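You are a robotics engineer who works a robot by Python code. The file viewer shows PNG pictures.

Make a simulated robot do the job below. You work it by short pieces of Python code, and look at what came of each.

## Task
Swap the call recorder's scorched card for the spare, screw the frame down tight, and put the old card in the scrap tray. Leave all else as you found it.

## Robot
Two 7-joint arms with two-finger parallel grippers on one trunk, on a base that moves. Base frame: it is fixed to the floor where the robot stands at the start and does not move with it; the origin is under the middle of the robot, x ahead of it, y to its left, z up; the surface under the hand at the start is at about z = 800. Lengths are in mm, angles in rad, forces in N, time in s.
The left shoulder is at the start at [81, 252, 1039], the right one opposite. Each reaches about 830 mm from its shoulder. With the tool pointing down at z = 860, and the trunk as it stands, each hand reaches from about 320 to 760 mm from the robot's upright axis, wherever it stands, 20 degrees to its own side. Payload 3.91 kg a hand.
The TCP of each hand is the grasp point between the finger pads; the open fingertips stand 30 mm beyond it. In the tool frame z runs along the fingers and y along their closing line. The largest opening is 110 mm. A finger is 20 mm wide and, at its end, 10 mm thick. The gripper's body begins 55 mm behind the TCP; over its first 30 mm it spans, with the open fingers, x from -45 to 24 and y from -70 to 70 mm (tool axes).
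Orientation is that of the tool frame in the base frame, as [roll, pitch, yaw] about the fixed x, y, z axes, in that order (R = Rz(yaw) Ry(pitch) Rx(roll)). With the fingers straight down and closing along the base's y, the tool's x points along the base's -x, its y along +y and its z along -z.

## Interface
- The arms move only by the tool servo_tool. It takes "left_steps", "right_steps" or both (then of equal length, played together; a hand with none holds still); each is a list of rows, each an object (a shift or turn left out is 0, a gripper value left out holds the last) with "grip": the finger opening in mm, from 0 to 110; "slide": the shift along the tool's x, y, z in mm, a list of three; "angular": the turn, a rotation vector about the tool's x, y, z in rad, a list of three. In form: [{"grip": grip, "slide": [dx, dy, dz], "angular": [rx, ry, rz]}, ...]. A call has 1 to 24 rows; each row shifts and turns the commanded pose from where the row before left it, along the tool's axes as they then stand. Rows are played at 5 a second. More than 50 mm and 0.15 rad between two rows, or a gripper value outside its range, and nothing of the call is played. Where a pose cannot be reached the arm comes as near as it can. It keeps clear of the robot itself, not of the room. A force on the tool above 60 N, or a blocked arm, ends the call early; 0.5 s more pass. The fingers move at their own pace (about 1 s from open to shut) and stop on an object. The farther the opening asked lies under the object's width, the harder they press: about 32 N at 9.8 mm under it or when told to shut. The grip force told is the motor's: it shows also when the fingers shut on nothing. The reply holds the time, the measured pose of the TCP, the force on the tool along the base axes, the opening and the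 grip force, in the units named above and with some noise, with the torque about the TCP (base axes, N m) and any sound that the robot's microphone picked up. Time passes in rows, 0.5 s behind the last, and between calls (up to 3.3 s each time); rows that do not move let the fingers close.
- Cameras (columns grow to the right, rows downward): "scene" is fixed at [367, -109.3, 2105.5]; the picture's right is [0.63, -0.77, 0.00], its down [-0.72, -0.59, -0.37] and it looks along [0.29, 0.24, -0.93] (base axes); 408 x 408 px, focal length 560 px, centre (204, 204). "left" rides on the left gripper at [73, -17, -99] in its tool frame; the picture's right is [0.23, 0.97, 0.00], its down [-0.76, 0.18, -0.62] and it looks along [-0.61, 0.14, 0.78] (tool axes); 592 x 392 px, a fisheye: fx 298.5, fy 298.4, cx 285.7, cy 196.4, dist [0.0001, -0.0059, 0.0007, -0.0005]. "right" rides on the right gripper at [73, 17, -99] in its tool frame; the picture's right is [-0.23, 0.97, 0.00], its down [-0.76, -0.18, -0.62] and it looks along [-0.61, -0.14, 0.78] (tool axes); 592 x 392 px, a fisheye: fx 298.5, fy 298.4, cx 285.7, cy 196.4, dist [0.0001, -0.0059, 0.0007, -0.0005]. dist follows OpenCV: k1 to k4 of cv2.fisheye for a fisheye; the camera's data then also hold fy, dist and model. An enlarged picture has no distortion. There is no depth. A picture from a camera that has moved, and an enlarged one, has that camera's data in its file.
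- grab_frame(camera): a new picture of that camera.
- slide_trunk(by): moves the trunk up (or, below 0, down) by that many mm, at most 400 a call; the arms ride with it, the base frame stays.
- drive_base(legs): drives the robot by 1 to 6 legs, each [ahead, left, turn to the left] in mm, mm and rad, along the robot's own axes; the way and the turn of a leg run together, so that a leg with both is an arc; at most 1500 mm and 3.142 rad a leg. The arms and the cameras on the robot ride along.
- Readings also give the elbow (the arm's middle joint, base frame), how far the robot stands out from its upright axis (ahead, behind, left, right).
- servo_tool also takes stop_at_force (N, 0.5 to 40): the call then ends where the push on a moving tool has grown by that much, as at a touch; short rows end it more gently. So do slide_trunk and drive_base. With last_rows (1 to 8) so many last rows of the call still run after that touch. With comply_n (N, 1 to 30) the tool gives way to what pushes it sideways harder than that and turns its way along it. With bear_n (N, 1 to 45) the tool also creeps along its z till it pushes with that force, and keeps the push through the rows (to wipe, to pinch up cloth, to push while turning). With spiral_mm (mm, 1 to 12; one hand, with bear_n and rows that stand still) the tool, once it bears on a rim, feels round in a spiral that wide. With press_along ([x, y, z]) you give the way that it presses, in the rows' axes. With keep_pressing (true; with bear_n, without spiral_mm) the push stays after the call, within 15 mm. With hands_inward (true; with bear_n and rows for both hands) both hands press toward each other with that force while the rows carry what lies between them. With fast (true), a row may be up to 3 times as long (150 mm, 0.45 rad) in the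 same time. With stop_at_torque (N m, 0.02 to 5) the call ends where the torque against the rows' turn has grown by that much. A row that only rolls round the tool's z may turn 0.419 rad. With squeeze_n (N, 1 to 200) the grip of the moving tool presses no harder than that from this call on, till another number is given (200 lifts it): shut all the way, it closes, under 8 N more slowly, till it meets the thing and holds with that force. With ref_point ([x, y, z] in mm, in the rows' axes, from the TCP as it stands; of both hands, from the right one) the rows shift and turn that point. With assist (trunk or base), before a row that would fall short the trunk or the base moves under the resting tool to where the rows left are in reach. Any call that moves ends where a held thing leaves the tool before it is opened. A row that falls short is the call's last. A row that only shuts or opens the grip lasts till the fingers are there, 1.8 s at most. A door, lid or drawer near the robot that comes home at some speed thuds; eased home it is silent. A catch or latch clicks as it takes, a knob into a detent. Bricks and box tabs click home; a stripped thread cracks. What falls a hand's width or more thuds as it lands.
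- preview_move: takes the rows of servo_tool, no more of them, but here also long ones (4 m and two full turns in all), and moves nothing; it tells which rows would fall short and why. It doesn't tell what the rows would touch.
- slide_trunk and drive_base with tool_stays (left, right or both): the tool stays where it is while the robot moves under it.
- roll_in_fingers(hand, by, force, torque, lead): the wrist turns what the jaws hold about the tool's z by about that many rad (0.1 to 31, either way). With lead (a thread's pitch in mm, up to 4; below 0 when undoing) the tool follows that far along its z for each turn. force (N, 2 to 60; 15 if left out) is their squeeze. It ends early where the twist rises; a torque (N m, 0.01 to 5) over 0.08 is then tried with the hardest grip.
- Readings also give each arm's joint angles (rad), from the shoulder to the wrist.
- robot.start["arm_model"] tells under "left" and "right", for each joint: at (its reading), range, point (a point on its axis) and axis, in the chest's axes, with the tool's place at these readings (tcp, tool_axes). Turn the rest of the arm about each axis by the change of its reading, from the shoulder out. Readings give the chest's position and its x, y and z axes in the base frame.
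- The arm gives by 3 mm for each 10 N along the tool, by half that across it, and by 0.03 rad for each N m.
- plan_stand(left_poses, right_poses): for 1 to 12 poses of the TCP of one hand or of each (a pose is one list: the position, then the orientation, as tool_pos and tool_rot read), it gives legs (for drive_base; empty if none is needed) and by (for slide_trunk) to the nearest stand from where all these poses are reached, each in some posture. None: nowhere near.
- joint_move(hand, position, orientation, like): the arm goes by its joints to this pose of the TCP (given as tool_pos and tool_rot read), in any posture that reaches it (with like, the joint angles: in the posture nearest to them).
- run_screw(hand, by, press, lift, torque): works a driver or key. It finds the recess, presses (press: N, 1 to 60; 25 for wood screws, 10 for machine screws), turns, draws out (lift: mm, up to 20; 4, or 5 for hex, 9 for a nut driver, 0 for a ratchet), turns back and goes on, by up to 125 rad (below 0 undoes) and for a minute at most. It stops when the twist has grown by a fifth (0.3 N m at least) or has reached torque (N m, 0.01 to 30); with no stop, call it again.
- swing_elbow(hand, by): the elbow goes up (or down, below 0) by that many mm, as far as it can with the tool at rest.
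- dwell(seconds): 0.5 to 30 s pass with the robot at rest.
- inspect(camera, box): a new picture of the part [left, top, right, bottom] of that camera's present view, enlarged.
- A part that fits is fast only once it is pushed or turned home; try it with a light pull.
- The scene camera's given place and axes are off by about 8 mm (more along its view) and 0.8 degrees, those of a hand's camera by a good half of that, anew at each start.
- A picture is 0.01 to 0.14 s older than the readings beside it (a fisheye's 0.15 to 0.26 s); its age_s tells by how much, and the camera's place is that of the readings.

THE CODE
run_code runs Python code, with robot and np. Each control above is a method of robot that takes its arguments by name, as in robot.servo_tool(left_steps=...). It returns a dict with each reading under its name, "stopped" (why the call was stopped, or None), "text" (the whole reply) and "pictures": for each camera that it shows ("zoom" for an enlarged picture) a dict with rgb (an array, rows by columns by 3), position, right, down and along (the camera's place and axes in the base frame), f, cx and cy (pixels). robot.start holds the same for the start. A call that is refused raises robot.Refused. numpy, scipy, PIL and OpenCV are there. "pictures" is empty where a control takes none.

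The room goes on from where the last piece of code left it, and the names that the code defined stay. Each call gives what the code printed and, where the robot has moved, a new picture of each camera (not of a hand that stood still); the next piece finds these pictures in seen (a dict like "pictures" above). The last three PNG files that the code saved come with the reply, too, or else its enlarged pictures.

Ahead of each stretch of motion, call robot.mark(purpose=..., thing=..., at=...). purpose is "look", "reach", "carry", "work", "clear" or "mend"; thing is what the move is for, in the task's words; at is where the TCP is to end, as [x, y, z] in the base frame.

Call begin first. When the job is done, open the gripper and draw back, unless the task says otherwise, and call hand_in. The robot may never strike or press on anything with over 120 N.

Request:
begin()

```text
The code runs in /workdir/runs/start0.
time_s: 0.0
left_tool_pos: [357.6, 335.9, 1087.1]
left_tool_rot: [3.141, 0.0, 3.14]
left_wrist_force: [0.5, 1.1, 0.1]
left_torque: [0.0, 0.02, 0.02]
left_grip_width: 110.0
left_finger_force: 0.1
left_joint angles: [0.487, 2.107, 0.635, 2.086, 2.288, -1.693, 0.764]
left_elbow: [125.4, 525.0, 1220.0]
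right_tool_pos: [431.5, -6.3, 1105.3]
right_tool_rot: [-3.141, 0.0, 3.141]
right_wrist_force: [0.3, -0.3, 0.1]
right_torque: [0.04, 0.0, -0.01]
right_grip_width: 110.1
right_finger_force: 0.1
right_joint angles: [2.487, 0.166, -1.176, 1.55, -1.222, 2.004, -1.614]
right_elbow: [390.5, -280.9, 1159.4]
trunk travel left (down, up): [-300.0, 214.0]
robot x, y, heading: [-0.6, 0.6, -0.004]
stands out: [486.0, 316.0, 609.0, 349.0]
chest position: [63.6, -0.3, 1049.7]
chest axes: [[0.8328, 0.0, -0.5536], [0.0, 1.0, 0.0], [0.5536, 0.0, 0.8328]]
at 0 s; pictures: scene, right, left
```

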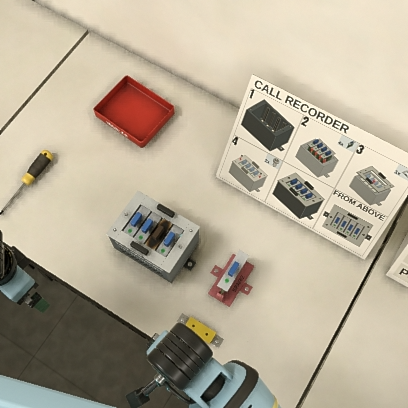

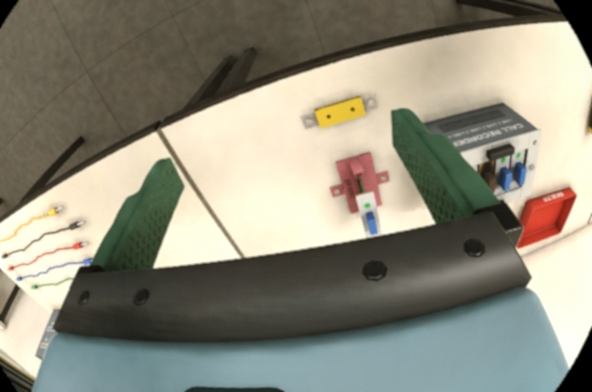

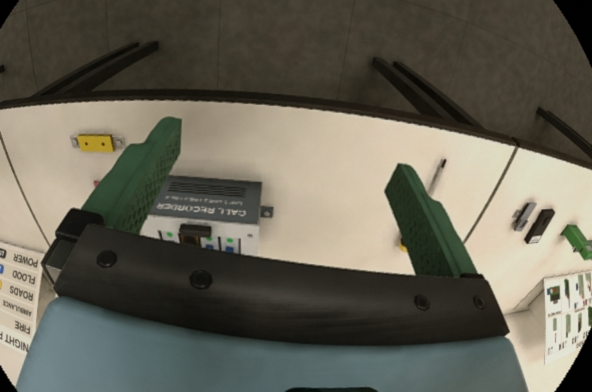

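```python
import numpy as np, json
from PIL import Image
print(robot.start.keys())
for k,v in robot.start['pictures'].items():
    print(k,{a:b for a,b in v.items() if a!='rgb'})
r=robot.inspect(camera='scene',box=[210,65,408,263])
print(r['text'])
print(r['pictures']['zoom']['rgb'].shape)
r=robot.inspect(camera='scene',box=[100,180,210,290])
r=robot.inspect(camera='scene',box=[170,240,280,350])
```

```text
dict_keys(['stopped', 'text', 'time_s', 'left_tool_pos', 'left_tool_rot', 'left_wrist_force', 'left_torque', 'left_grip_width', 'left_finger_force', 'left_joint angles', 'left_elbow', 'right_tool_pos', 'right_tool_rot', 'right_wrist_force', 'right_torque', 'right_grip_width', 'right_finger_force', 'right_joint angles', 'right_elbow', 'trunk travel left (down, up)', 'robot x, y, heading', 'stands out', 'chest position', 'chest axes', 'pictures', 'arm_model'])
scene {'position': array([ 367. , -109.3, 2105.5]), 'right': array([ 0.634 , -0.7733,  0.    ]), 'down': array([-0.718 , -0.5887, -0.3713]), 'along': array([ 0.2872,  0.2354, -0.9285]), 'f': 560.5, 'cx': 204.0, 'cy': 204.0, 'age_s': 0.039}
right {'position': array([ 358.2,   10.6, 1203.1]), 'right': array([ 0.228 ,  0.9737, -0.    ]), 'down': array([ 0.7612, -0.1783,  0.6234]), 'along': array([ 0.607 , -0.1422, -0.7819]), 'f': 298.5, 'cx': 285.7, 'cy': 196.4, 'fy': 298.4, 'dist': array([ 0.0001, -0.0059,  0.0007, -0.0005]), 'model': 'fisheye', 'age_s': 0.189}
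left {'position': array([ 284.4,  319.3, 1186.2]), 'right': array([-2.283e-01,  9.736e-01,  1.000e-04]), 'down': array([0.7603, 0.1782, 0.6247]), 'along': array([ 0.6081,  0.1427, -0.7809]), 'f': 298.5, 'cx': 285.7, 'cy': 196.4, 'fy': 298.4, 'dist': array([ 0.0001, -0.0059,  0.0007, -0.0005]), 'model': 'fisheye', 'age_s': 0.196}
2.06 times; it has an f, cx and cy of its own
(408, 408, 3)
at 0 s; pictures: 002_zoom.png, 003_zoom.png, 004_zoom.png
```

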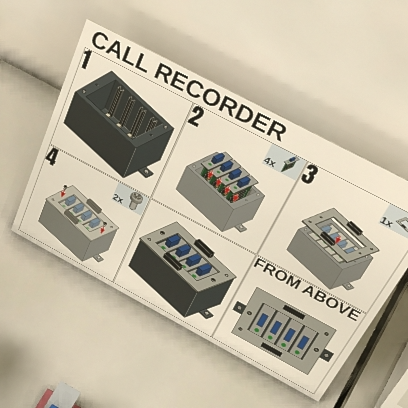

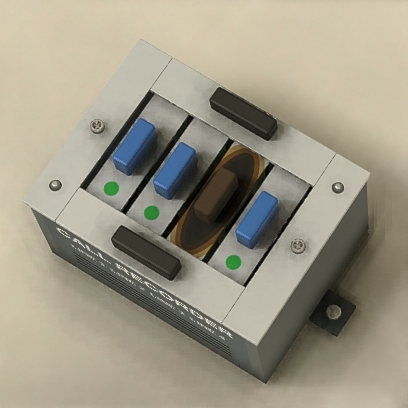

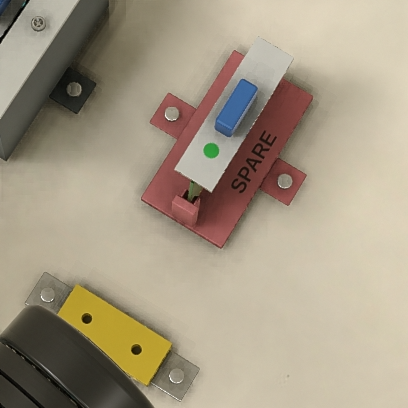

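```python
def zoom(cam,box,name=None,scale=2):
    r=robot.inspect(camera=cam,box=box)
    p=r['pictures']['zoom']
    if name:
        im=Image.fromarray(p['rgb']); im=im.resize((im.width*scale,im.height*scale),Image.LANCZOS); im.save(name)
    return p
a=zoom('scene',[235,90,305,160],'a.png')
a=zoom('scene',[285,120,360,195],'b.png')
a=zoom('scene',[340,145,408,213],'c.png')
```

```text
at 0 s; pictures: a.png, b.png, c.png
```

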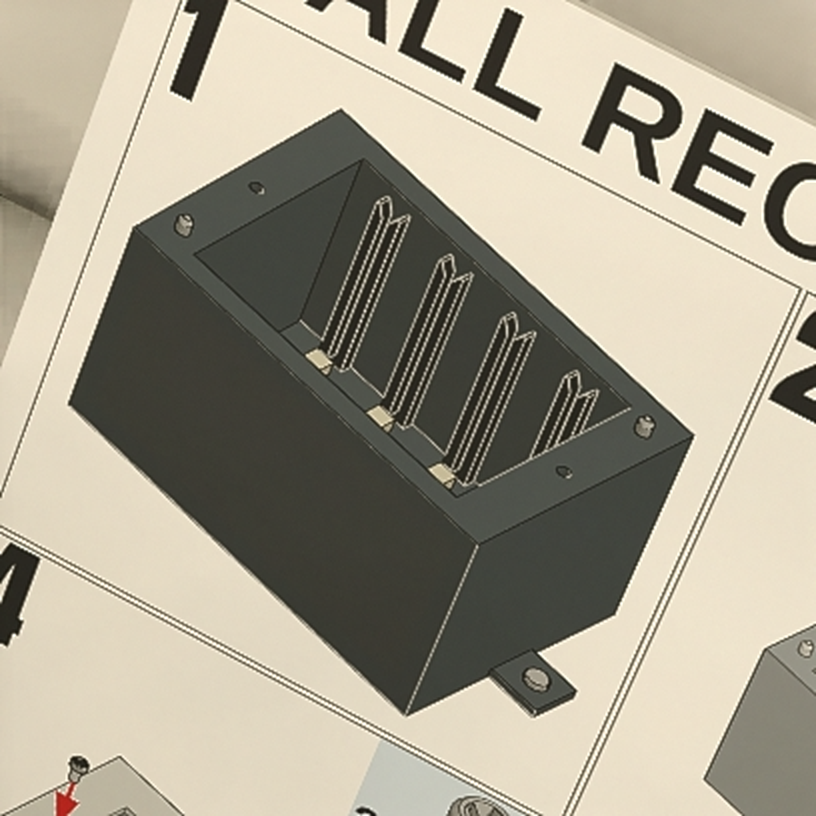

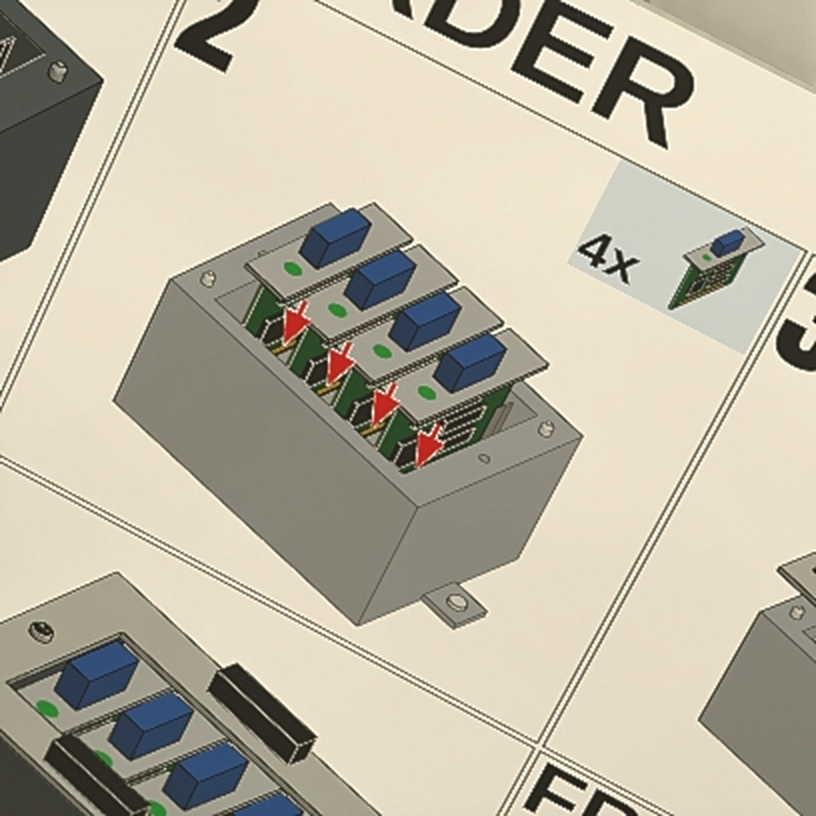

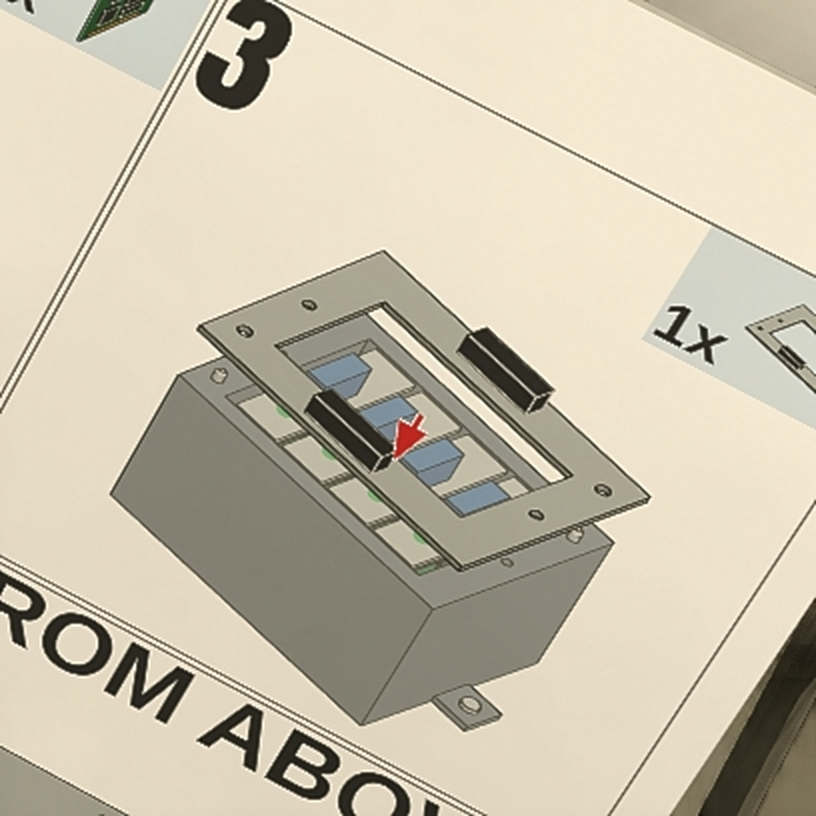

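```python
a=zoom('scene',[218,132,288,202],'a.png')
a=zoom('scene',[265,160,335,230],'b.png')
a=zoom('scene',[315,185,390,260],'c.png')
```

```text
at 0 s; pictures: a.png, b.png, c.png
```

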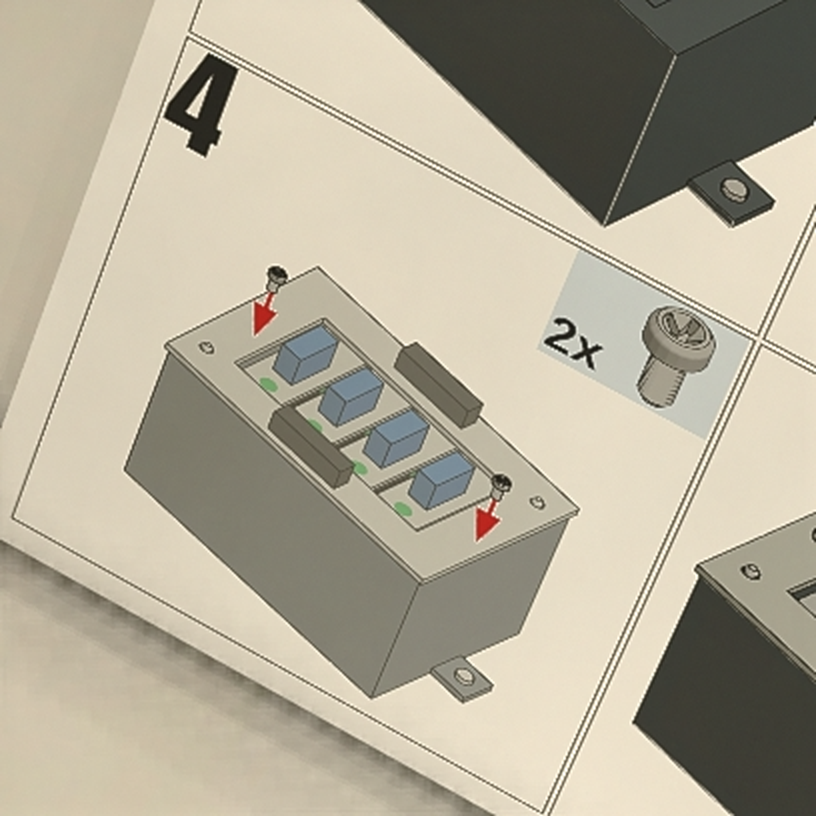

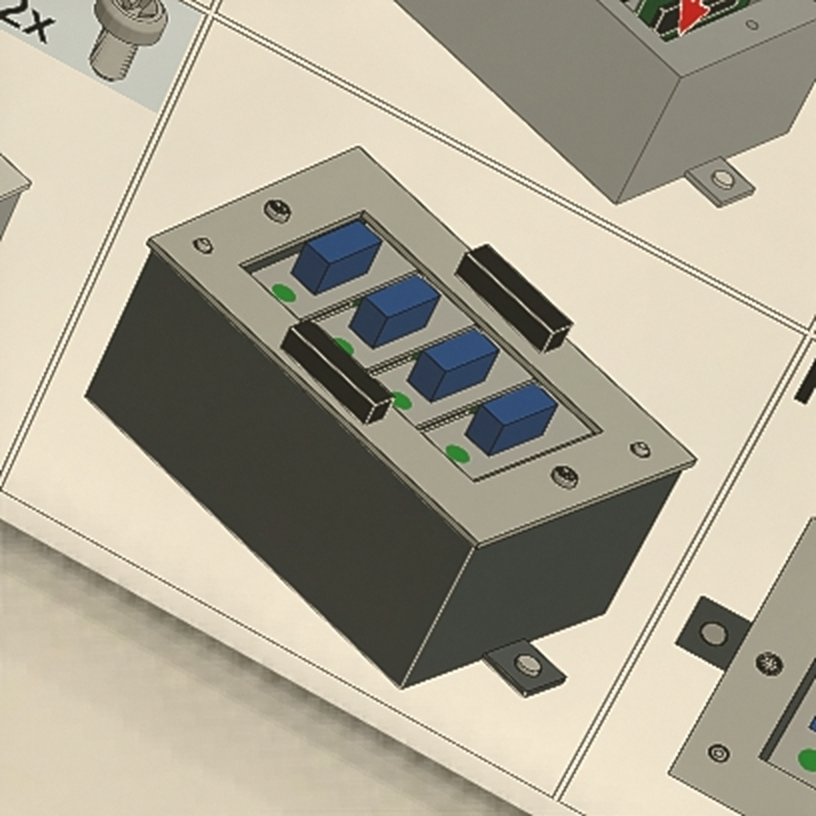

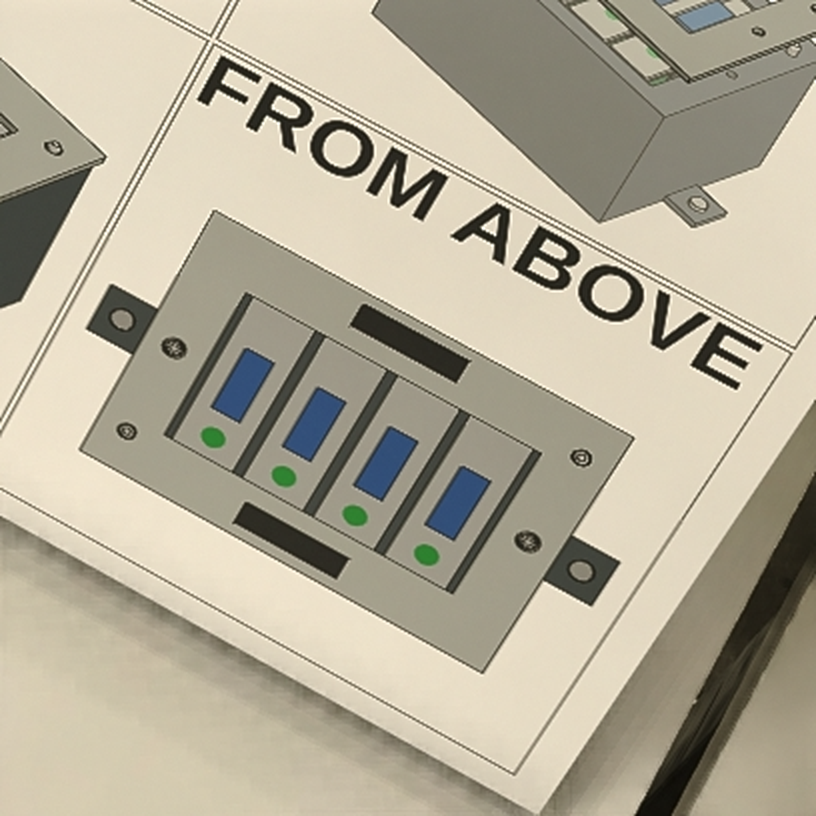

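```python
zs=zoom('scene',[0,140,80,220],'a.png')
zt=zoom('scene',[85,65,185,165],'b.png')
zr=zoom('scene',[104,180,204,280],'c.png')
```

```text
at 0 s; pictures: a.png, b.png, c.png
```

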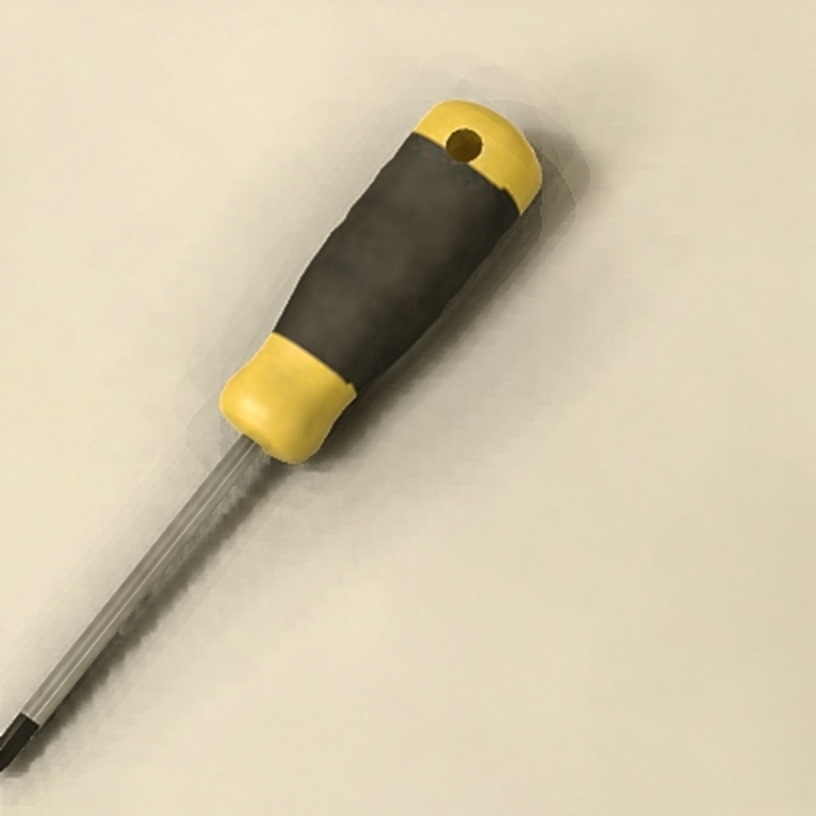

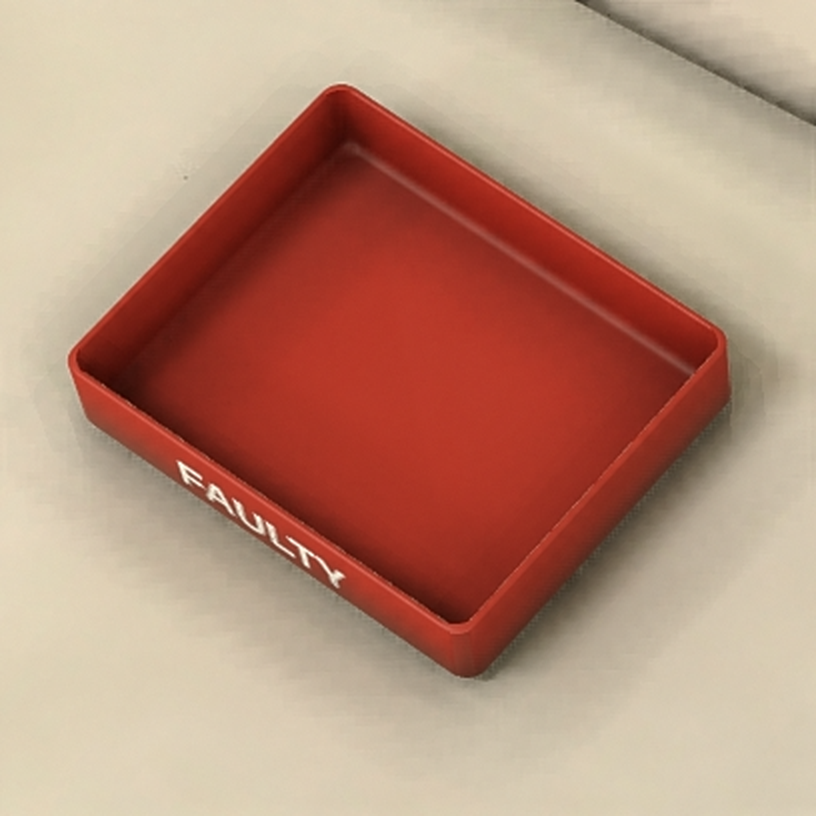

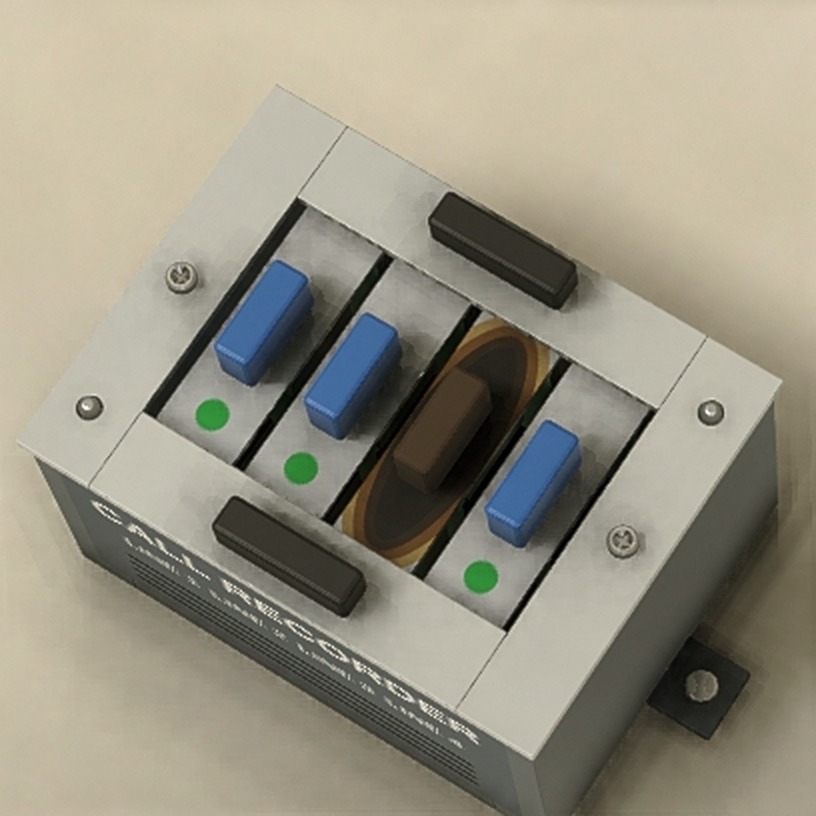

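```python
print(json.dumps(robot.start['arm_model'],default=lambda o:np.round(o,4).tolist()))
print([m for m in dir(robot) if not m.startswith('_')])
z1=zoom('right',[290,80,420,245],'a.png',1)
z2=zoom('right',[415,90,585,260],'b.png',1)
z3=zoom('left',[130,160,290,270],'c.png',1)
for z in (z1,z2,z3): print({a:b for a,b in z.items() if a!='rgb'}, z['rgb'].shape)
```

```text
{"left": {"at": [0.4866, 2.10626, 0.6353, 2.08497, 2.28778, -1.69332, 0.76445], "range": [[-1.15192, 2.96706], [-0.40143, 2.56563], [-2.56563, 2.56563], [0.03491, 2.51327], [-2.86234, 2.86234], [-2.00713, 2.00713], [-3.00197, 3.00197]], "point": [[20.0, 182.0, 0.0], [20.0, 252.0, 0.0], [-3.8, 337.9, 45.0], [-45.2, 529.1, 174.9], [7.5, 479.6, 248.0], [118.1, 336.2, 352.1], [148.5, 336.2, 306.3]], "axis": [[0.0, -1.0, 0.0], [0.884, 0.0, 0.4676], [0.2386, -0.86, -0.4511], [0.8482, 0.4107, -0.3344], [-0.5291, 0.6866, -0.4986], [-0.576, -0.7221, -0.3831], [-0.5538, 0.0, 0.8327]], "slides": [false, false, false, false, false, false, false], "tcp": [223.3, 336.2, 193.9], "tool_axes": [[-0.8327, -0.0006, -0.5538], [-0.0005, 1.0, -0.0003], [0.5538, 0.0, -0.8327]]}, "right": {"at": [2.48744, 0.16511, -1.17565, 1.54933, -1.22225, 2.00381, -1.61356], "range": [[-1.15192, 2.96706], [-0.40143, 2.56563], [-2.56563, 2.56563], [0.03491, 2.51327], [-2.86234, 2.86234], [-2.00713, 2.00713], [-3.00197, 3.00197]], "point": [[20.0, -182.0, 0.0], [20.0, -252.0, 0.0], [79.9, -268.4, 78.1], [213.4, -279.4, 271.1], [211.8, -195.8, 330.9], [170.0, -6.4, 408.5], [200.5, -6.4, 362.7]], "axis": [[0.0, -1.0, 0.0], [0.7935, 0.0, -0.6085], [0.6003, -0.1644, 0.7827], [-0.7709, -0.3798, 0.5114], [-0.2002, 0.9066, 0.3714], [-0.8317, 0.0431, -0.5536], [0.5542, 0.0005, -0.8324]], "slides": [false, false, false, false, false, false, false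], "tcp": [275.3, -6.3, 250.3], "tool_axes": [[-0.8324, 0.0003, -0.5542], [0.0, 1.0, 0.0006], [0.5542, 0.0005, -0.8324]]}}
['Refused', 'start']
{'position': array([ 358.2,   10.6, 1203.1]), 'right': array([ 0.228 ,  0.9737, -0.    ]), 'down': array([ 0.7612, -0.1783,  0.6234]), 'along': array([ 0.607 , -0.1422, -0.7819]), 'f': 954.0, 'cx': 44.6, 'cy': 423.5, 'age_s': 0.189} (592, 592, 3)
{'position': array([ 358.2,   10.6, 1203.1]), 'right': array([ 0.228 ,  0.9737, -0.    ]), 'down': array([ 0.7612, -0.1783,  0.6234]), 'along': array([ 0.607 , -0.1422, -0.7819]), 'f': 467.2, 'cx': -216.6, 'cy': 358.3, 'age_s': 0.189} (592, 592, 3)
{'position': array([ 284.4,  319.3, 1186.2]), 'right': array([-2.283e-01,  9.736e-01,  1.000e-04]), 'down': array([0.7603, 0.1782, 0.6247]), 'along': array([ 0.6081,  0.1427, -0.7809]), 'f': 980.8, 'cx': 577.4, 'cy': 225.7, 'age_s': 0.196} (592, 592, 3)
at 0 s; pictures: a.png, b.png, c.png
```

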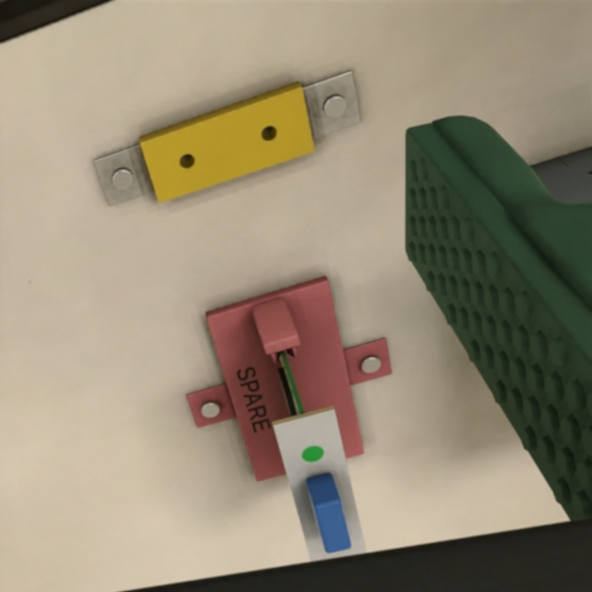

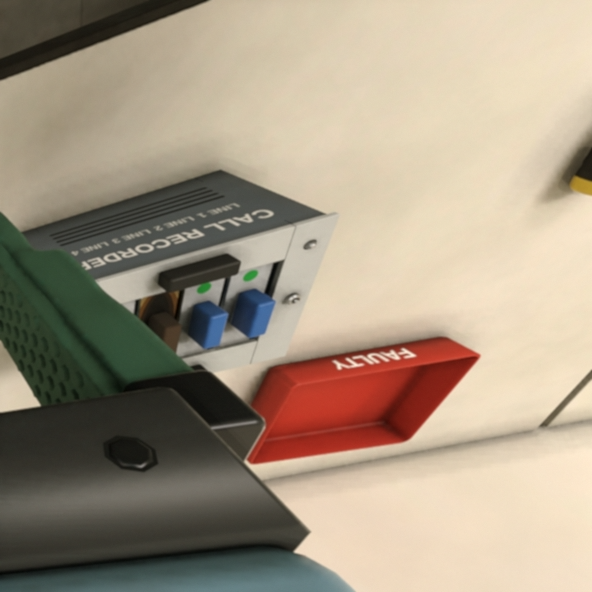

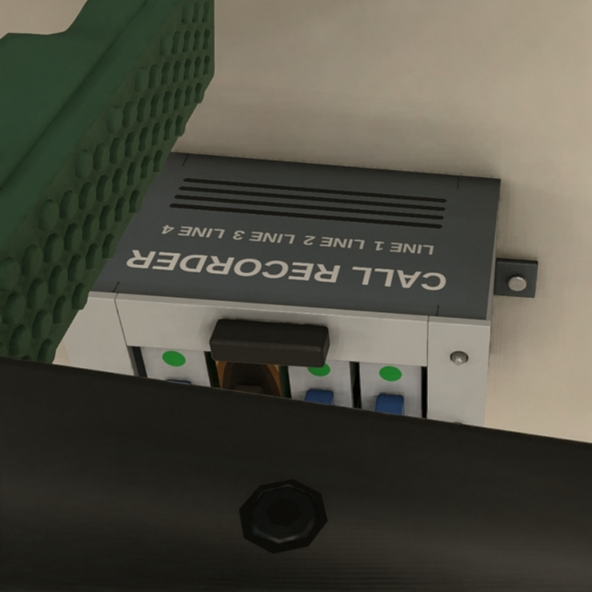

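```python
import cv2
from scipy.spatial.transform import Rotation as Rot
from scipy.optimize import least_squares
np.set_printoptions(precision=2,suppress=True,linewidth=160)
def rpy2R(r): return Rot.from_euler('xyz',r).as_matrix()
def R2rpy(R): return Rot.from_matrix(R).as_euler('xyz')
def camR(p):
    R=np.array([p['right'],p['down'],p['along']]).T
    U,_,V=np.linalg.svd(R); return U@V
def meta(p): return {a:b for a,b in p.items() if a!='rgb'}
def ray_c(p,uv):
    x=(uv[0]-p['cx'])/p['f']; y=(uv[1]-p['cy'])/p.get('fy',p['f'])
    if p.get('model')=='fisheye':
        td=np.hypot(x,y); t=td; k=p['dist']
        for i in range(10): t=td/(1+k[0]*t**2+k[1]*t**4+k[2]*t**6+k[3]*t**8)
        return np.array([np.sin(t)*x/td,np.sin(t)*y/td,np.cos(t)])
    d=np.array([x,y,1.]); return d/np.linalg.norm(d)
def proj_c(p,c):
    if p.get('model')=='fisheye':
        r=np.hypot(c[0],c[1]); t=np.arctan2(r,c[2]); k=p['dist']
        td=t*(1+k[0]*t**2+k[1]*t**4+k[2]*t**6+k[3]*t**8)
        return np.array([p['cx']+p['f']*td*c[0]/r,p['cy']+p['fy']*td*c[1]/r])
    return np.array([p['cx']+p['f']*c[0]/c[2],p['cy']+p['f']*c[1]/c[2]])
def ray(p,uv): return np.array(p['position']),camR(p)@ray_c(p,uv)
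def onz(p,uv,z):
    o,d=ray(p,uv); return o+d*(z-o[2])/d[2]
def tri(rs):
    A=np.zeros((3,3));b=np.zeros(3)
    for o,d in rs:
        M=np.eye(3)-np.outer(d,d);A+=M;b+=M@o
    X=np.linalg.solve(A,b)
    return X,[round(np.linalg.norm(np.cross(X-o,d)),1) for o,d in rs]
h=lambda u,v:(u/2,v/2)
print('pinNL',tri([ray(zr,h(90,407)),ray(z2,(310,244)),ray(z3,(459,358))]))
print('pinNL hands',tri([ray(z2,(310,244)),ray(z3,(459,358))]))
print('dot1',tri([ray(zr,h(212,415)),ray(z2,(251,275)),ray(z3,(390,373))]))
print('cornerNL',tri([ray(zr,h(15,443)),ray(z2,(338,213)),ray(z3,(490,321))]))
print('screwL',tri([ray(zr,h(181,277)),ray(z2,(292,298))]))
for n,uv in dict(sL=(181,277),sR=(622,541),pNL=(90,407),pFR=(711,411),NL=(15,443),FL=(277,85),FR=(783,381),NR=(531,757)).items():
    print(n,onz(zr,h(*uv),880))
print('driver',onz(zs,h(480,110),815),onz(zs,h(255,445),812),onz(zs,h(0,765),805))
print('tray',[onz(zt,h(*uv),830) for uv in [(70,360),(342,85),(728,335),(462,632)]])
print('yellow',onz(z1,(187,161),812),onz(z1,(269,133),812))
a=zoom('left',[385,145,465,265],'a.png',1)
b=zoom('left',[60,115,140,170],'b.png',1)
c=zoom('scene',[200,240,268,308],'c.png',2)
```

```text
pinNL (array([567.93, 324.23, 910.09]), [np.float64(15.6), np.float64(2.7), np.float64(15.5)])
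pinNL hands (array([582.61, 338.51, 899.8 ]), [np.float64(3.7), np.float64(3.7)])
dot1 (array([588.81, 298.55, 904.87]), [np.float64(16.0), np.float64(2.4), np.float64(15.4)])
cornerNL (array([547.59, 333.22, 908.6 ]), [np.float64(15.4), np.float64(3.7), np.float64(14.9)])
screwL (array([600.9 , 310.22, 927.56]), [np.float64(1.3), np.float64(1.3)])
sL [611.28 326.23 880.  ]
sR [631.03 177.4  880.  ]
pNL [565.76 319.62 880.  ]
pFR [676.4  182.78 880.  ]
NL [544.41 328.7  880.  ]
FL [673.33 344.92 880.  ]
FR [696.28 172.74 880.  ]
NR [567.74 156.62 880.  ]
driver [623.89 624.38 815.  ] [523.61 602.85 812.  ] [425.81 592.95 805.  ]
tray [array([785.18, 608.87, 830.  ]), array([918.58, 611.86, 830.  ]), array([926.68, 450.99, 830.  ]), array([791.5 , 445.47, 830.  ])]
yellow [535.24  32.02 812.  ] [530.8   67.41 812.  ]
at 0 s; pictures: a.png, b.png, c.png
```

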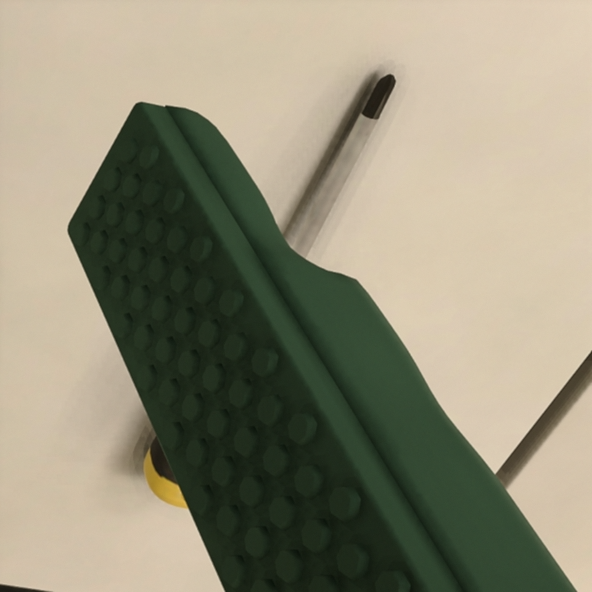

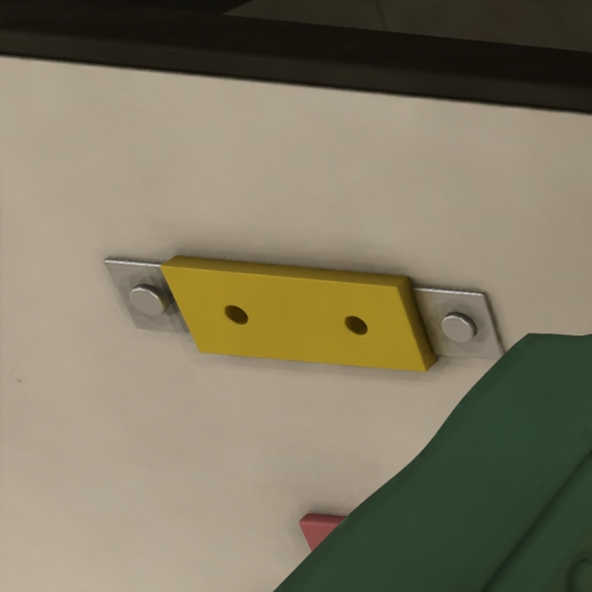

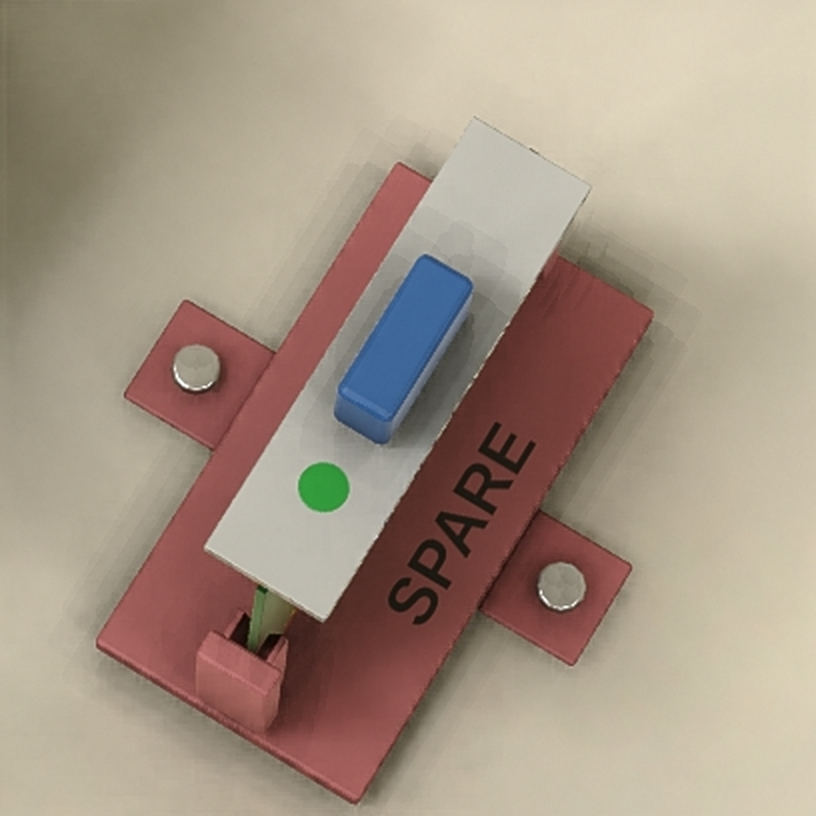

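```python
zsp=c; zlt=a; zly=b
zy=zoom('scene',[168,300,236,368],'a.png',2)
zr1=zoom('right',[470,125,545,200],'b.png',1)
zl1=zoom('left',[200,185,285,265],'c.png',1)
```

```text
at 0 s; pictures: a.png, b.png, c.png
```

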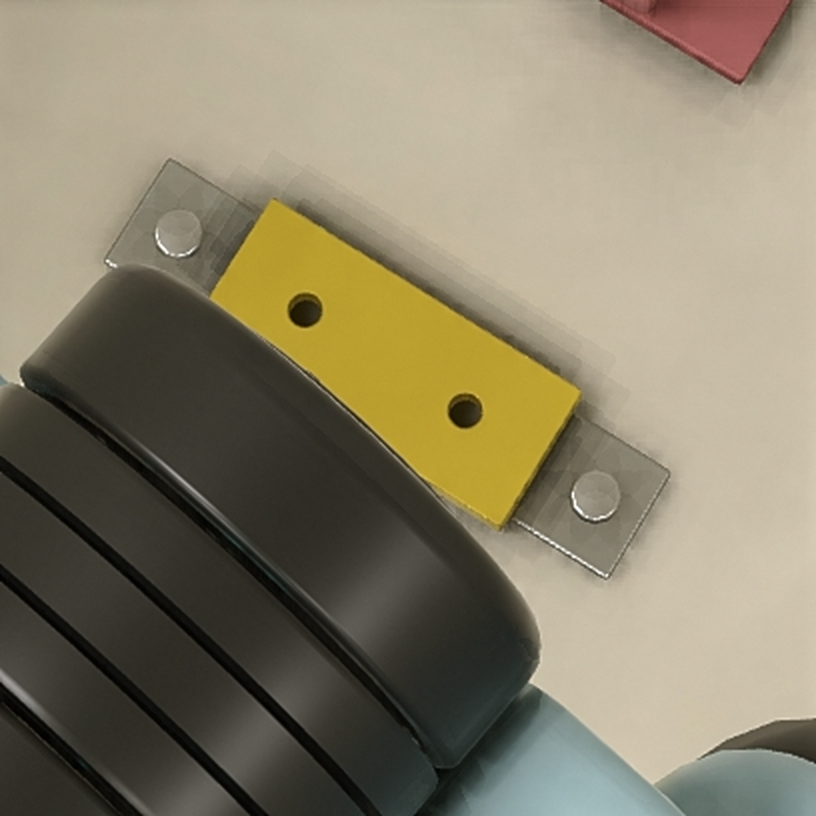

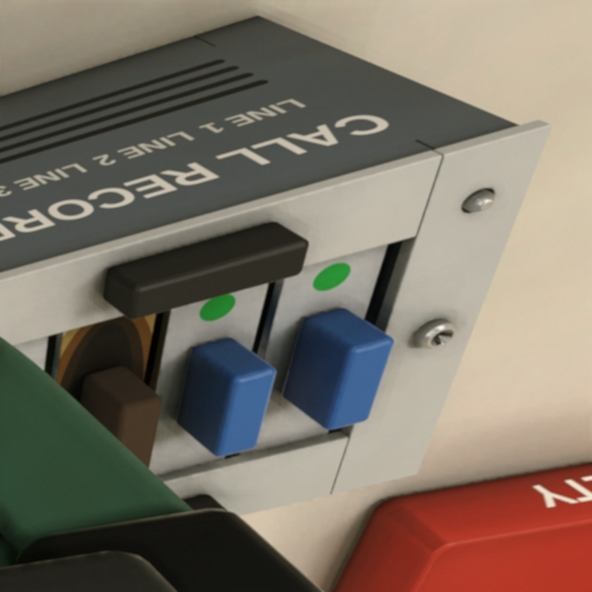

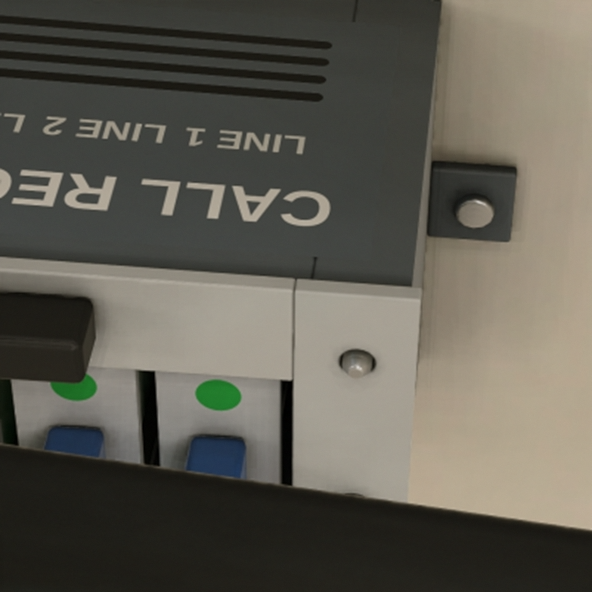

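```python
OBS=[]  # (cam, shot, meta, name, uv, sigma_px)
def add(cam,shot,p,d,s=1.0,sig=1.0):
    for n,uv in d.items(): OBS.append((cam,shot,meta(p),n,np.array(uv,float)/s,sig))
add('scene','s',zr,dict(sL=(181,275),sR=(622,539),holeNL=(90,408),holeFR=(711,412),NL=(15,443),FL=(277,85),FR=(783,381),NR=(531,757),dot1=(212,415),dot2=(301,468),dot4=(481,577),tabR=(702,685),wNL=(143,411),wFL=(298,197),wFR=(657,409),wNR=(505,632)),2,0.7)
add('scene','s',zsp,dict(spbL=(197,366),spbR=(561,585),spdot=(324,487),spNL=(205,548),spNR=(324,620),spFL=(474,117),spFR=(591,187)),2,0.7)
add('scene','s',zy,dict(yL=(305,310),yR=(465,410),ybL=(178,232),ybR=(596,495),yFL=(274,198),yFR=(581,390),yNR=(502,528)),2,0.7)
add('scene','s',zs,dict(dband=(30,718)),2,1.5)
add('right','r0',z1,dict(spbL=(371,364),spbR=(210,409),spdot=(313,454),spNL=(334,409),spNR=(273,421),yR=(187,161),yL=(269,133),ybR=(122,178),ybL=(335,104)),1,1.0)
add('right','r0',zr1,dict(dot1=(332,276),NL=(550,125),sL=(440,337),holeNL=(478,200),wNL=(415,237),FL=(418,473)),1,1.5)
add('left','l0',zl1,dict(dot1=(218,395),NL=(420,298),holeNL=(357,362),wNL=(292,380),tabL=(475,212)),1,1.5)
add('left','l0',z3,dict(dot4=(174,358)),1,1.0)
add('left','l0',zly,dict(yR=(236,315),yL=(356,326),ybR=(146,297),ybL=(458,324),yFL=(426,371),yFR=(200,351),yNR=(161,265)),1,1.5)
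add('left','l0',zlt,dict(dband=(371,116)),1,2.5)
CAL={k:np.zeros(6) for k in ('scene','left','right')}
PT={}
SAMEZ=[['NL','FL','FR','NR','wNL','wFL','wFR','wNR','holeNL','holeFR'],['sL','sR'],['dot1','dot2','dot4'],['spdot','spNL','spNR','spFL','spFR'],['yL','yR','yFL','yFR','yNR'],['ybL','ybR','spbL','spbR'],['tabL','tabR']]
SHOT={}
def cam_pose(cam,p,cal=None,sh=None):
    c=CAL[cam] if cal is None else cal
    if sh is not None: c=c+sh
    R=camR(p); return np.array(p['position'])+R@c[:3], R@Rot.from_rotvec(c[3:]/1000).as_matrix()
def cray(cam,p,uv):
    o,R=cam_pose(cam,p); return o,R@ray_c(p,uv)
def cproj(cam,p,X):
    o,R=cam_pose(cam,p); return proj_c(p,R.T@(np.array(X)-o))
def conz(cam,p,uv,z):
    o,d=cray(cam,p,uv); return o+d*(z-o[2])/d[2]
EXTRA=[]
def BA(verbose=True):
    names=sorted({o[3] for o in OBS}); shots=sorted({o[1] for o in OBS if o[0]!='scene'})
    for n in names:
        if n not in PT:
            ob=[o for o in OBS if o[3]==n]
            PT[n]=conz(ob[0][0],ob[0][2],ob[0][4],860)
    cams=['scene','left','right']
    x0=np.concatenate([CAL[c] for c in cams]+[np.zeros(6*len(shots))]+[PT[n] for n in names])
    o1=18+6*len(shots); ni={n:i for i,n in enumerate(names)}; si={s:i for i,s in enumerate(shots)}
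    pre=[(camR(o[2]),np.array(o[2]['position'])) for o in OBS]
    def f(x,parts=False):
        cal={c:x[6*i:6*i+6] for i,c in enumerate(cams)}; P=x[o1:].reshape(-1,3); S=x[18:o1].reshape(-1,6)
        res=[]; cache={}
        for o,(R,t) in zip(OBS,pre):
            key=(o[0],o[1])
            if key not in cache:
                c=cal[o[0]]+(S[si[o[1]]] if o[0]!='scene' else 0)
                cache[key]=(c[:3],Rot.from_rotvec(c[3:]/1000).as_matrix())
            dt,dR=cache[key]
            res.append((proj_c(o[2],dR.T@(R.T@(P[ni[o[3]]]-t)-dt))-o[4])/o[5])
        if parts: return res
        res.append(cal['scene']/np.array([7,7,12,10,10,10]))
        for c in ('left','right'): res.append(cal[c]/np.array([3.5,3.5,3.5,6,6,6]))
        res.append((S/np.array([.25,.25,.25,.8,.8,.8])).ravel())
        for g in SAMEZ:
            zz=np.array([P[ni[n],2] for n in g if n in ni])
            if len(zz)>1: res.append((zz-zz.mean())/0.15)
        res.append((P[:,2]-860)/1000)
        for e in EXTRA: res.append(np.atleast_1d(e(cal,lambda n:P[ni[n]])))
        return np.concatenate(res)
    s=least_squares(f,x0,loss='soft_l1',f_scale=2.0,x_scale=1.0,max_nfev=40)
    x=s.x; cov=np.linalg.pinv(s.jac.T@s.jac); sd=np.sqrt(np.diag(cov))
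    for i,c in enumerate(cams): CAL[c]=x[6*i:6*i+6]
    for n in names: PT[n]=x[o1+3*ni[n]:o1+3*ni[n]+3]
    for k in shots: SHOT[k]=x[18+6*si[k]:24+6*si[k]]
    if verbose:
        print('cost',s.cost,'n',len(OBS))
        for i,c in enumerate(cams): print(c,CAL[c],'+-',sd[6*i:6*i+6])
        for n in names: print(n,PT[n],sd[o1+3*ni[n]:o1+3*ni[n]+3])
        for o,r in zip(OBS,f(x,True)):
            if np.linalg.norm(r)>2.5: print('outl',o[0],o[1],o[3],r)
BA()
P0=robot.start['pictures']
for uv in [(100,100),(300,102),(480,135)]: print('edge',conz('left',P0['left'],uv,800))
for uv in [(157,45),(135,45),(378,62),(400,66),(540,112)]: print('foot',conz('left',P0['left'],uv,20))
for uv in [(250,52),(232,60),(80,142)]: print('footR',conz('right',P0['right'],uv,20))
```

```text
cost 19.244425562031267 n 60
scene [-1.65 -9.37  0.68 12.2  -2.7   6.36] +- [5.33 6.46 9.33 5.35 4.3  4.38]
left [-1.56 -3.28 -1.74  4.5  -3.59  2.71] +- [3.06 3.1  2.72 5.46 3.93 3.82]
right [ 1.18  1.15  1.08 -1.52  2.11 -1.22] +- [2.88 2.87 2.64 3.85 4.22 3.89]
FL [686.06 360.48 901.29] [4.77 3.82 4.47]
FR [707.73 188.98 901.29] [4.83 3.13 4.47]
NL [558.73 344.27 901.26] [3.77 3.51 4.47]
NR [580.32 173.43 901.29] [3.81 2.9  4.47]
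dband [457.23 624.55 804.53] [4.05 6.68 7.  ]
dot1 [600.   308.26 897.26] [4.02 3.38 4.51]
dot2 [603.93 278.46 897.25] [4.03 3.26 4.52]
dot4 [611.34 218.5  897.23] [4.05 3.05 4.51]
holeFR [687.88 198.82 901.29] [4.66 3.11 4.47]
holeNL [579.27 335.05 901.32] [3.9  3.48 4.47]
sL [624.42 340.77 904.72] [4.24 3.62 4.55]
sR [642.79 193.35 904.72] [4.28 3.02 4.56]
spFL [725.87  87.34 884.16] [4.97 3.24 4.57]
spFR [728.82  61.6  884.16] [5.   3.3  4.57]
spNL [628.16  74.96 884.18] [4.15 3.09 4.57]
spNR [631.09  49.37 884.11] [4.18 3.17 4.57]
spbL [673.66 111.54 800.43] [4.75 3.23 5.39]
spbR [684.05  27.55 800.44] [4.86 3.44 5.39]
spdot [651.23  64.95 884.18] [4.34 3.15 4.57]
tabL [570.35 355.74 860.  ] [628.15  84.37 707.11]
tabR [633.84 158.86 860.  ] [147.87 147.99 707.11]
wFL [663.92 332.16 901.29] [4.55 3.61 4.47]
wFR [679.05 211.16 901.29] [4.59 3.12 4.47]
wNL [587.92 322.74 901.28] [3.95 3.42 4.47]
wNR [602.77 201.95 901.29] [3.98 2.98 4.47]
yFL [549.08  88.32 804.62] [3.78 3.07 5.36]
yFR [557.73  19.12 804.63] [3.86 3.3  5.36]
yL [536.36  69.89 804.66] [3.69 3.1  5.36]
yNR [528.19  14.88 804.59] [3.67 3.3  5.36]
yR [540.94  33.94 804.66] [3.74 3.22 5.36]
ybL [532.43  99.02 800.42] [3.67 3.04 5.39]
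ybR [544.43   4.72 800.45] [3.78 3.36 5.39]
outl right r0 spNR [0.18 3.2 ]
edge [460.27  68.11 800.  ]
edge [415.62 367.33 800.  ]
edge [381.63 667.49 800.  ]
foot [ 545.37 -150.72   20.  ]
foot [ 552.45 -251.9    20.  ]
foot [435.81 727.18  20.  ]
foot [421.2 822.6  20. ]
foot [ 318.75 1712.96   20.  ]
footR [ 548.48 -174.01   20.  ]
footR [ 561.04 -252.06   20.  ]
footR [  682.78 -1167.64    20.  ]
at 0 s; pictures: none, as the robot has not moved
```

```python
from PIL import ImageDraw
def grid(p,name=None,step=50,scale=1.0,marks=None,gain=1.0):
    a=p['rgb'] if isinstance(p,dict) else p
    a=np.clip(a.astype(float)*gain,0,255).astype(np.uint8)
    im=Image.fromarray(a)
    if scale!=1: im=im.resize((int(im.width*scale),int(im.height*scale)),Image.LANCZOS)
    d=ImageDraw.Draw(im)
    if marks:
        for n,uv in marks.items():
            u,v=np.array(uv)*scale
            d.line([u-5,v,u+5,v],fill=(255,0,255)); d.line([u,v-5,u,v+5],fill=(255,0,255)); d.text((u+6,v+3),n,fill=(255,0,255))
    if name: im.save(name)
    return im
def mosaic(ims,name,cols=2):
    w=max(i.width for i in ims);hh=max(i.height for i in ims); rows=(len(ims)+cols-1)//cols
    M=Image.new('RGB',(w*cols,hh*rows))
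    for k,i in enumerate(ims): M.paste(i,((k%cols)*w,(k//cols)*hh))
    M.save(name)
def zc(cam,u,v,half=49):
    W,H=(408,408) if cam=='scene' else (592,392)
    u=float(np.clip(u,half,W-half)); v=float(np.clip(v,half,H-half))
    return zoom(cam,[round(u-half),round(v-half),round(u+half),round(v+half)])
fl1=zc('left',165,150); fl2=zc('left',410,195); fr1=zc('right',160,190); fr2=zc('right',410,140)
mosaic([grid(fl1,gain=1.6),grid(fl2,gain=1.6)],'a.png'); mosaic([grid(fr1,gain=1.3),grid(fr2,gain=1.3)],'b.png')
def toolpose(r,hand): return np.array(r[hand+'_tool_pos']),rpy2R(r[hand+'_tool_rot'])
for hand,ps in (('left',(fl1,fl2)),('right',(fr1,fr2))):
    t,R=toolpose(robot.start,hand)
    for p,sy in zip(ps,(-1,1)):
        print(hand,sy,[cproj(hand,p,t+R@np.array([sx*10,sy*55,30])) for sx in (1,-1)])
for n,uv in dict(h1=(449,192),h2=(578,262),h3=(558,292),h4=(428,218),k1=(232,496),k2=(364,571),k3=(345,603),k4=(211,527)).items(): print(n,conz('scene',zr,h(*uv),915))
```

```text
left -1 [array([420.56, 185.18]), array([419.89, 360.06])]
left 1 [array([177.1 , 149.85]), array([ 95.78, 297.6 ])]
right -1 [array([411.71, 134.56]), array([495.26, 287.49])]
right 1 [array([166.5, 190.8]), array([165.36, 369.61])]
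h1 [688.61 295.03 915.  ]
h2 [695.28 252.93 915.  ]
h3 [684.85 251.45 915.  ]
h4 [678.87 294.44 915.  ]
k1 [582.5  282.24 915.  ]
k2 [589.1  239.75 915.  ]
k3 [578.97 237.75 915.  ]
k4 [572.19 280.74 915.  ]
at 0 s; pictures: a.png, b.png
```

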